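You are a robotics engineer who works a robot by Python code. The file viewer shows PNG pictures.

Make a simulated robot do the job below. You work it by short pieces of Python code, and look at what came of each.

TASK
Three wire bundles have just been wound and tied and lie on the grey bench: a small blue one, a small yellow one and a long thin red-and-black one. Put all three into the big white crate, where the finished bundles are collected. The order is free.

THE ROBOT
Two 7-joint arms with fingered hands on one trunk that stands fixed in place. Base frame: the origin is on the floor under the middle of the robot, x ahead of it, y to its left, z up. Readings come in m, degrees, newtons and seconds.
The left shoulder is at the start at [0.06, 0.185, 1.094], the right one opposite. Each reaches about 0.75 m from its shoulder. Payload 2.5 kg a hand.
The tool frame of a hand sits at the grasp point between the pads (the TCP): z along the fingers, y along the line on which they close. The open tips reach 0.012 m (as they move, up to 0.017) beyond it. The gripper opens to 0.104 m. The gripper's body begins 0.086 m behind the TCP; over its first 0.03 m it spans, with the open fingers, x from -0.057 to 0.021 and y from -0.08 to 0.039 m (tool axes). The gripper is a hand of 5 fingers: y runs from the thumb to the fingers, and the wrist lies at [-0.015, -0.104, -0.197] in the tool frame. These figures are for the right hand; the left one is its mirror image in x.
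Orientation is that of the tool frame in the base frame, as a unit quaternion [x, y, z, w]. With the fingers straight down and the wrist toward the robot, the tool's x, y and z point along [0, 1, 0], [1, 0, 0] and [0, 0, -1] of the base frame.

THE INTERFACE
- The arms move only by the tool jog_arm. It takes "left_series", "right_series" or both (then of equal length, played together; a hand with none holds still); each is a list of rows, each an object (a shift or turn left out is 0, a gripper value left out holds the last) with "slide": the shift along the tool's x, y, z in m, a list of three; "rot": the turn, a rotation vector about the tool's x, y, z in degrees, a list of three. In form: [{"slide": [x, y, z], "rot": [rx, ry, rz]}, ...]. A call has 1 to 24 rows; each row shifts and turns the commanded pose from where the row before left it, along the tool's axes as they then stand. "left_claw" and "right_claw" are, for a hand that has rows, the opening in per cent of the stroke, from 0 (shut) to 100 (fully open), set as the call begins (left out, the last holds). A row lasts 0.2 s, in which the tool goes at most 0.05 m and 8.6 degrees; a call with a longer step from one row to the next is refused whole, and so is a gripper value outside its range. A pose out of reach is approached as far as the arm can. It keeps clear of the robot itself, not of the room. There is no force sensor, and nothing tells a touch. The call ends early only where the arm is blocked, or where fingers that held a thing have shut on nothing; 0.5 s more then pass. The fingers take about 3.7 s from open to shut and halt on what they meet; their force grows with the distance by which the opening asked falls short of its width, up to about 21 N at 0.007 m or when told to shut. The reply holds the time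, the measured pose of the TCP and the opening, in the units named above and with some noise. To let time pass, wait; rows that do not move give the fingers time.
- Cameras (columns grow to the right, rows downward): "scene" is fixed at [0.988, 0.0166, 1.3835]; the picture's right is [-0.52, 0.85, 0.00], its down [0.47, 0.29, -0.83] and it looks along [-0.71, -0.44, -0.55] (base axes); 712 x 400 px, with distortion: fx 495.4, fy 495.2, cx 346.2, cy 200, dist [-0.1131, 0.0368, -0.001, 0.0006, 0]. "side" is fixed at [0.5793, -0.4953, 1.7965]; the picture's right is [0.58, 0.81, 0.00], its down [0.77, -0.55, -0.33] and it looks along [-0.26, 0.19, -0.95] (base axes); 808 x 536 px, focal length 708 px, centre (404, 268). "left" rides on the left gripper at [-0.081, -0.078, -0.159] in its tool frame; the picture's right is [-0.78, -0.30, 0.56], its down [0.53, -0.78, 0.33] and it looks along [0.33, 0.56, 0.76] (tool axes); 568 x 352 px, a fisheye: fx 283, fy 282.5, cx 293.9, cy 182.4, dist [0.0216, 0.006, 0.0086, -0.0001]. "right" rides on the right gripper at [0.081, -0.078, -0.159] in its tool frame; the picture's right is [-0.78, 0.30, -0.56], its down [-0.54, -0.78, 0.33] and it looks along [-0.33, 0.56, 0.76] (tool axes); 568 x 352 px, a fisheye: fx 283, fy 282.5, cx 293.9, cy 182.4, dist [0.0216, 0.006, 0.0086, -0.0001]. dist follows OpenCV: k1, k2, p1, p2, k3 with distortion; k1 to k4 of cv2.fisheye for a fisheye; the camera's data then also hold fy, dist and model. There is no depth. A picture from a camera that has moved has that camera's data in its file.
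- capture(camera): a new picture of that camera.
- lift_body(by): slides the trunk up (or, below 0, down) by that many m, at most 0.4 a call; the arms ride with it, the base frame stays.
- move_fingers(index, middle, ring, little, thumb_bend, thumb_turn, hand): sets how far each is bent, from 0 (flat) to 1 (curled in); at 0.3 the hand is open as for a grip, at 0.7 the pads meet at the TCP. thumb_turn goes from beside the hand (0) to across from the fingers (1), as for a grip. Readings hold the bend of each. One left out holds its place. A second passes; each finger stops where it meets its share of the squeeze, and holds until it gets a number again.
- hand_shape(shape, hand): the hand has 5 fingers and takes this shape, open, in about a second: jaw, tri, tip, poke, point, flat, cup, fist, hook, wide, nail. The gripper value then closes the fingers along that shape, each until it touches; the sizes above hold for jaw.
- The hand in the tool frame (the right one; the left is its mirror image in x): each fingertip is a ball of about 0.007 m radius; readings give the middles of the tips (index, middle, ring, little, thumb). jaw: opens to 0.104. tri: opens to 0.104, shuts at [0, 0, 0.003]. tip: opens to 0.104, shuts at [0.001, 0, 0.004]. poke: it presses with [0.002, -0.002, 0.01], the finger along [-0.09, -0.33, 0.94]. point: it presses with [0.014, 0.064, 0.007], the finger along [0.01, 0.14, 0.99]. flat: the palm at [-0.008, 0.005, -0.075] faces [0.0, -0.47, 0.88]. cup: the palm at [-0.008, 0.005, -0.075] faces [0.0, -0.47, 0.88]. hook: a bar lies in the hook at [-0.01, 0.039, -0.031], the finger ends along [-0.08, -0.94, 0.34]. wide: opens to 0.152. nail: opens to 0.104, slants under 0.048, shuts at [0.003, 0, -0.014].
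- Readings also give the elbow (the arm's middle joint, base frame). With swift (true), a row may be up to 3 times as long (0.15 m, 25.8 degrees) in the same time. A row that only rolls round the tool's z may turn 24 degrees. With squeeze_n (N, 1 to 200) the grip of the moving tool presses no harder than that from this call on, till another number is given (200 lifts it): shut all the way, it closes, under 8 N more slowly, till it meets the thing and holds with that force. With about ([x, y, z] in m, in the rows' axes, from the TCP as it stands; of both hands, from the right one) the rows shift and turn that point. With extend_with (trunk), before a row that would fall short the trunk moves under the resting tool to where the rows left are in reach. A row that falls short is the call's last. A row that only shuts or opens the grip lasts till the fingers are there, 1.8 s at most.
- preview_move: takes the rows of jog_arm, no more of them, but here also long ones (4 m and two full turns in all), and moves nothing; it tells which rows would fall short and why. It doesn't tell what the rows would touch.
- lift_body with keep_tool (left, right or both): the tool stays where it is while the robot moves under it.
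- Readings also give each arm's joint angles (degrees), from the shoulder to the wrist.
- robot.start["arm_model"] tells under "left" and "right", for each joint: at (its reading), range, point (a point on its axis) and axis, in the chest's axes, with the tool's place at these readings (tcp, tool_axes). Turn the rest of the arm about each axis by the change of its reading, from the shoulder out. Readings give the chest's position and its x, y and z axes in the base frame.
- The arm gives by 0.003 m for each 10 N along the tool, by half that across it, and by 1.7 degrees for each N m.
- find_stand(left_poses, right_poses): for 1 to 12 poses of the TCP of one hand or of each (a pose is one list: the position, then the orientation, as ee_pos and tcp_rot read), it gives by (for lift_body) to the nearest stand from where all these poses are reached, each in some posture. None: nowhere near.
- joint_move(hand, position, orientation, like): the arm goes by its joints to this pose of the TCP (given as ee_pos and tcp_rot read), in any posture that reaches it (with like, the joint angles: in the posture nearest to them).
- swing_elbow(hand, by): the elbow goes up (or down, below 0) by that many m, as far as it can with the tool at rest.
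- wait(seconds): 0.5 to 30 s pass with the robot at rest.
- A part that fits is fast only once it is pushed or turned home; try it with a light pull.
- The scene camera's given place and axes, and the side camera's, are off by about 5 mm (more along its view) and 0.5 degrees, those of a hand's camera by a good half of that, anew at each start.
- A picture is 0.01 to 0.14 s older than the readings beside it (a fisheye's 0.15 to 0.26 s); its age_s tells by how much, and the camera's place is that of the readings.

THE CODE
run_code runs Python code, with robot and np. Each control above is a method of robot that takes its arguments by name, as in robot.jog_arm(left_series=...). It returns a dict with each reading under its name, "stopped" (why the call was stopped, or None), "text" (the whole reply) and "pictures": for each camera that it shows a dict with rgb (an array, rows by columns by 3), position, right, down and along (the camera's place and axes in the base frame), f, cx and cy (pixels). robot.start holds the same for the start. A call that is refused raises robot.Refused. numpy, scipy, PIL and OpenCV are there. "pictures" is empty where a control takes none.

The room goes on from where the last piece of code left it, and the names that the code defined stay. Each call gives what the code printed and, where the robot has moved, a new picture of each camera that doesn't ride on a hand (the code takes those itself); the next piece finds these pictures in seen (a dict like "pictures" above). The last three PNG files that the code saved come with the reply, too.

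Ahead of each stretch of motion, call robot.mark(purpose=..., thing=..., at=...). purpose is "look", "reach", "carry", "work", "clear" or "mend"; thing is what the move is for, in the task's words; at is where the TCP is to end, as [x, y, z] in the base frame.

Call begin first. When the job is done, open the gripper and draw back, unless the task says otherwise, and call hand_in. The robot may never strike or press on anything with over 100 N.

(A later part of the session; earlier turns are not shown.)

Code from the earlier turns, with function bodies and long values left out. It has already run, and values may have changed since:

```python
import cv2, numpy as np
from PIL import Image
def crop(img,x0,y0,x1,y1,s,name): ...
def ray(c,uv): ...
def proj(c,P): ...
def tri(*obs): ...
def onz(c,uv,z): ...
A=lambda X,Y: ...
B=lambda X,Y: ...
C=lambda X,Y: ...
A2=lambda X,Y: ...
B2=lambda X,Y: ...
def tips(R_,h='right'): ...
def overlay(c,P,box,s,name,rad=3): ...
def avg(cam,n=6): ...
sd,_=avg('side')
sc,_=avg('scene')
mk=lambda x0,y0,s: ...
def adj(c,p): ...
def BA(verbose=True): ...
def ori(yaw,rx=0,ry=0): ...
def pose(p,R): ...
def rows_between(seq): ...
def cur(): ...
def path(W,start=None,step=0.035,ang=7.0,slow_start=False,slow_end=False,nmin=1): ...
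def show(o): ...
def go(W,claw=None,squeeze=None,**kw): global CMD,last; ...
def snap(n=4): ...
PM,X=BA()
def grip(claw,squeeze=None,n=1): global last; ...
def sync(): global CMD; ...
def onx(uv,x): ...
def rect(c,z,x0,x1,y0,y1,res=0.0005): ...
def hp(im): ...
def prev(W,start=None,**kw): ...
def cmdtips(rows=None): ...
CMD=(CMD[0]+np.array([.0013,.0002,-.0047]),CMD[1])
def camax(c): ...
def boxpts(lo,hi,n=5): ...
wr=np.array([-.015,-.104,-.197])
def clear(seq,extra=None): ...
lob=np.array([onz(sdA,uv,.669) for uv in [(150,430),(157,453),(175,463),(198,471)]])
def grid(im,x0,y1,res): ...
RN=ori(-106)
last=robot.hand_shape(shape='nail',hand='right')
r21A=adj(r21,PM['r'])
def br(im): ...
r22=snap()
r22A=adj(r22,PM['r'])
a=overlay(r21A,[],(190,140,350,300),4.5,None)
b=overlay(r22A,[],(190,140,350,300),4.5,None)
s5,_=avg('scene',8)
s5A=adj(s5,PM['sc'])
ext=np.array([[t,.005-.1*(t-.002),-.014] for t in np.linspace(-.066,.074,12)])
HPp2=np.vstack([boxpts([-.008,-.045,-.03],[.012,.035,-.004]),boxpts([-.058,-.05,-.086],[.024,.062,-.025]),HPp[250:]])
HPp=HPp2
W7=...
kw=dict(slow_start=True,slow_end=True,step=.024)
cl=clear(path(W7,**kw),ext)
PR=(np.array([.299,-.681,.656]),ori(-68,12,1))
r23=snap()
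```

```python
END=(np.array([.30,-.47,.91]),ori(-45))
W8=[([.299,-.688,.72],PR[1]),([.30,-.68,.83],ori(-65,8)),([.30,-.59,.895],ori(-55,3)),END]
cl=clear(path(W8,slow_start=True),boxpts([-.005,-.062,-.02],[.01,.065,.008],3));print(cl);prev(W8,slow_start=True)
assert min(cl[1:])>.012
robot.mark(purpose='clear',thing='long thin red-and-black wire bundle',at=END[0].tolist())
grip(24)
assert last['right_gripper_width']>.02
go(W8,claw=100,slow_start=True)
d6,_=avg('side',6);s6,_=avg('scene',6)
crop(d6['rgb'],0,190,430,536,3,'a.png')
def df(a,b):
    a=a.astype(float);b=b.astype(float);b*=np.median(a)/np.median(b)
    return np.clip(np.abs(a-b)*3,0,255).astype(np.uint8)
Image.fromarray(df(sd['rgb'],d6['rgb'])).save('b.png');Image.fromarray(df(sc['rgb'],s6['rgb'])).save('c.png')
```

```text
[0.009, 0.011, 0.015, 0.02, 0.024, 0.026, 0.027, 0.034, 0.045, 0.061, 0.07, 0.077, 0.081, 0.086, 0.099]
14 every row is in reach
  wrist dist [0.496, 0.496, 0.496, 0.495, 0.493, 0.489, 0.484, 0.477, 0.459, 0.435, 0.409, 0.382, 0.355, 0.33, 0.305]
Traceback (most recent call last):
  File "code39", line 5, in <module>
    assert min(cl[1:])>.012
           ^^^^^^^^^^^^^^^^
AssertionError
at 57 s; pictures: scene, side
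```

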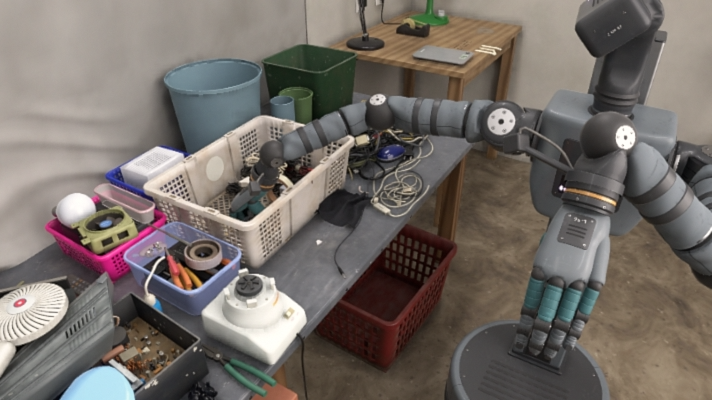

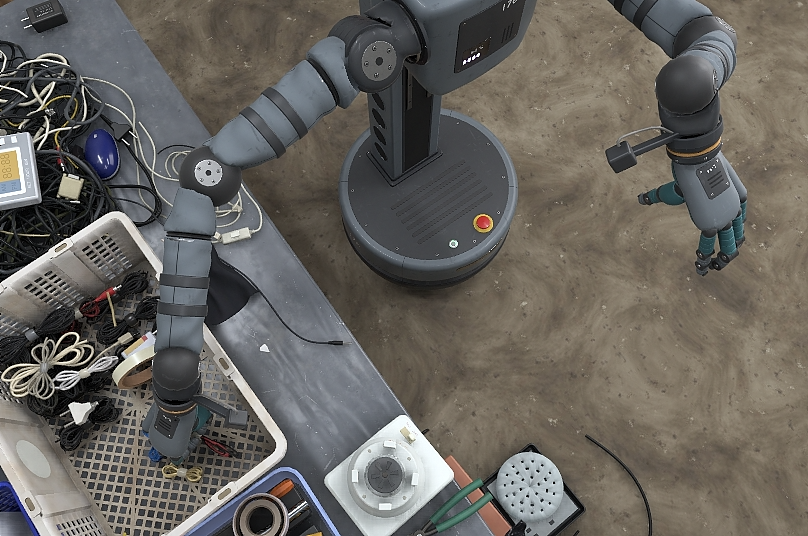

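```python
robot.mark(purpose='clear',thing='long thin red-and-black wire bundle',at=END[0].tolist())
grip(24)
assert last['right_gripper_width']>.02
go(W8,claw=100,step=.028)
d6,_=avg('side',6);s6,_=avg('scene',6)
crop(d6['rgb'],0,190,430,536,3,'a.png')
def df(a,b):
    a=a.astype(float);b=b.astype(float);b*=np.median(a)/np.median(b)
    return np.clip(np.abs(a-b)*3,0,255).astype(np.uint8)
Image.fromarray(df(sd['rgb'],d6['rgb'])).save('b.png');Image.fromarray(df(sc['rgb'],s6['rgb'])).save('c.png')
```

```text
stopped None t 58.4
  right_ee_pos [0.2988, -0.6811, 0.6548]
  right_tcp_rot [0.976, 0.19, -0.012, -0.105]
  right_gripper_width 0.0251
  right_bend [0.71, 0.93, 0.97, 0.98, 0.5, 1.0]
  right_fingertips [[0.002, 0.0199, -0.0136], [-0.0092, -0.0045, -0.0486], [-0.0254, -0.006, -0.058], [-0.0373, -0.0079, -0.0646], [0.0028, -0.0196, -0.0148]]
  right_joint angles [35.3, 87.1, -57.2, 48.7, 89.4, -49.9, 34.0]
  right_elbow [0.0875, -0.4564, 0.9468]
  chest position [0.0041, -0.0029, 0.9659]
  cmd [ 0.299 -0.681  0.656] rot err [0.07 0.08 0.04]
  tips base [[0.3088, -0.7011, 0.664], [0.2917, -0.6902, 0.7031], [0.2767, -0.6968, 0.7123], [0.2654, -0.7008, 0.719], [0.2951, -0.6653, 0.6734]]
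15 rows
stopped None t 61.9
  right_ee_pos [0.3005, -0.4705, 0.9084]
  right_tcp_rot [0.923, 0.385, -0.001, 0.001]
  right_gripper_width 0.0904
  right_bend [0.32, 0.93, 0.95, 0.96, 0.34, 0.97]
  right_fingertips [[-0.0001, 0.0576, 0.0013], [-0.0084, -0.0048, -0.0469], [-0.0254, -0.0066, -0.0547], [-0.0369, -0.0075, -0.0618], [0.0008, -0.0596, 0.0022]]
  right_joint angles [63.4, 115.8, -39.3, 118.5, 83.0, -84.9, 52.8]
  right_elbow [-0.0247, -0.4333, 1.0261]
  chest position [0.0021, -0.0009, 0.9646]
  cmd [ 0.3  -0.47  0.91] rot err [-0.15  0.06  0.28]
  tips base [[0.3414, -0.5111, 0.9072], [0.2912, -0.473, 0.9553], [0.278, -0.4838, 0.9632], [0.2693, -0.4913, 0.9703], [0.2587, -0.428, 0.9061]]
at 63 s; pictures: scene, side, a.png, b.png, c.png
```

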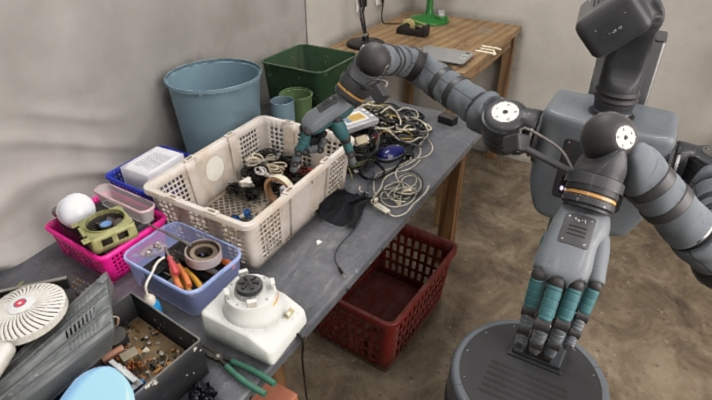

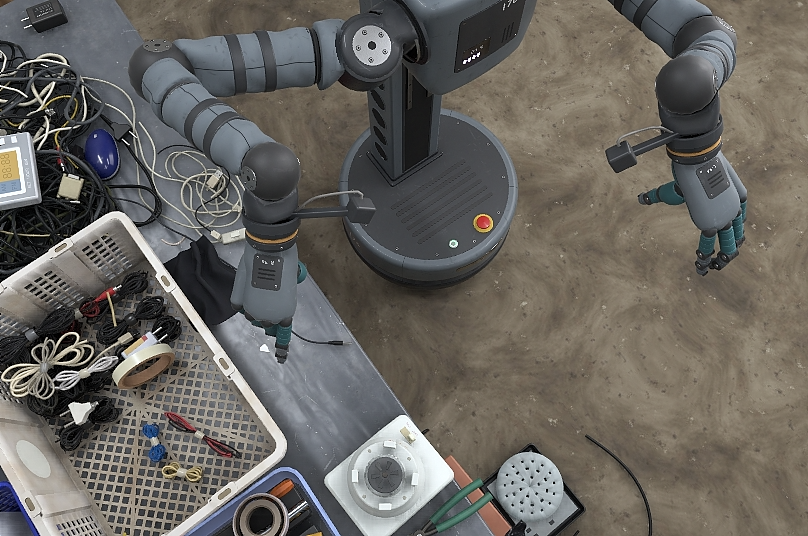

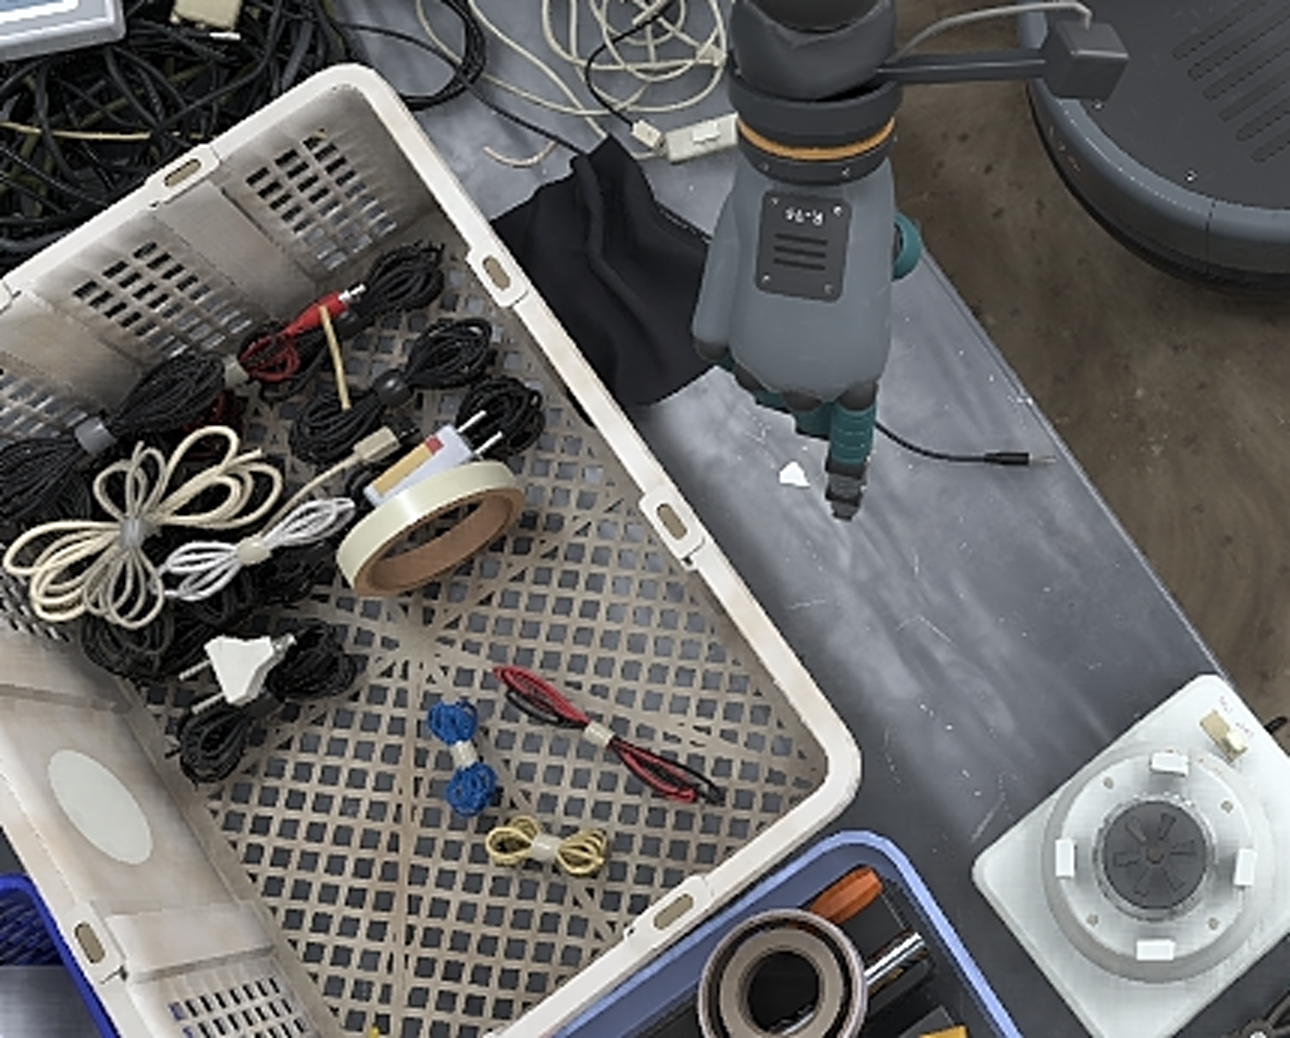

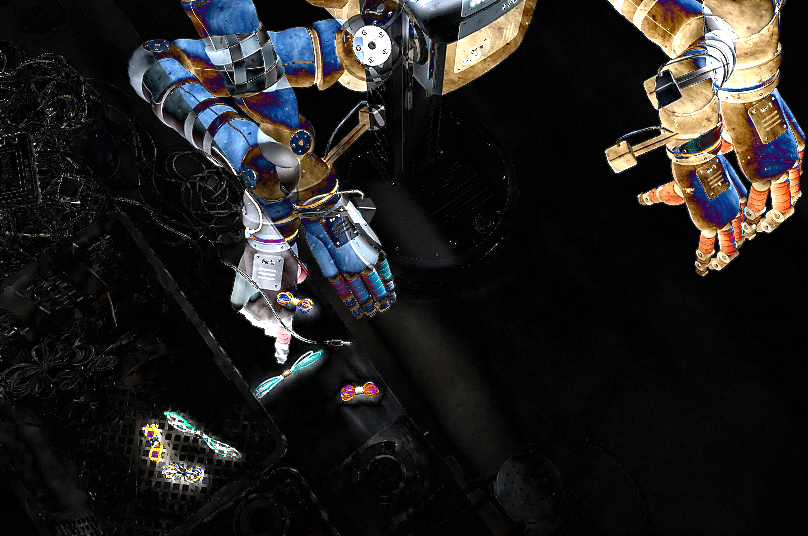

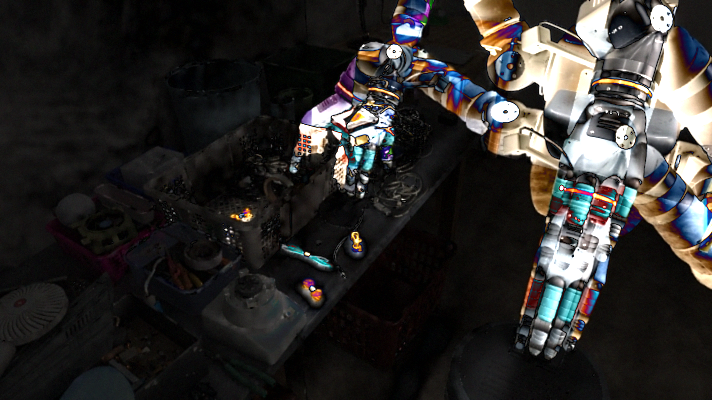

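Request:
hand_in()

```text
Handed in.
```

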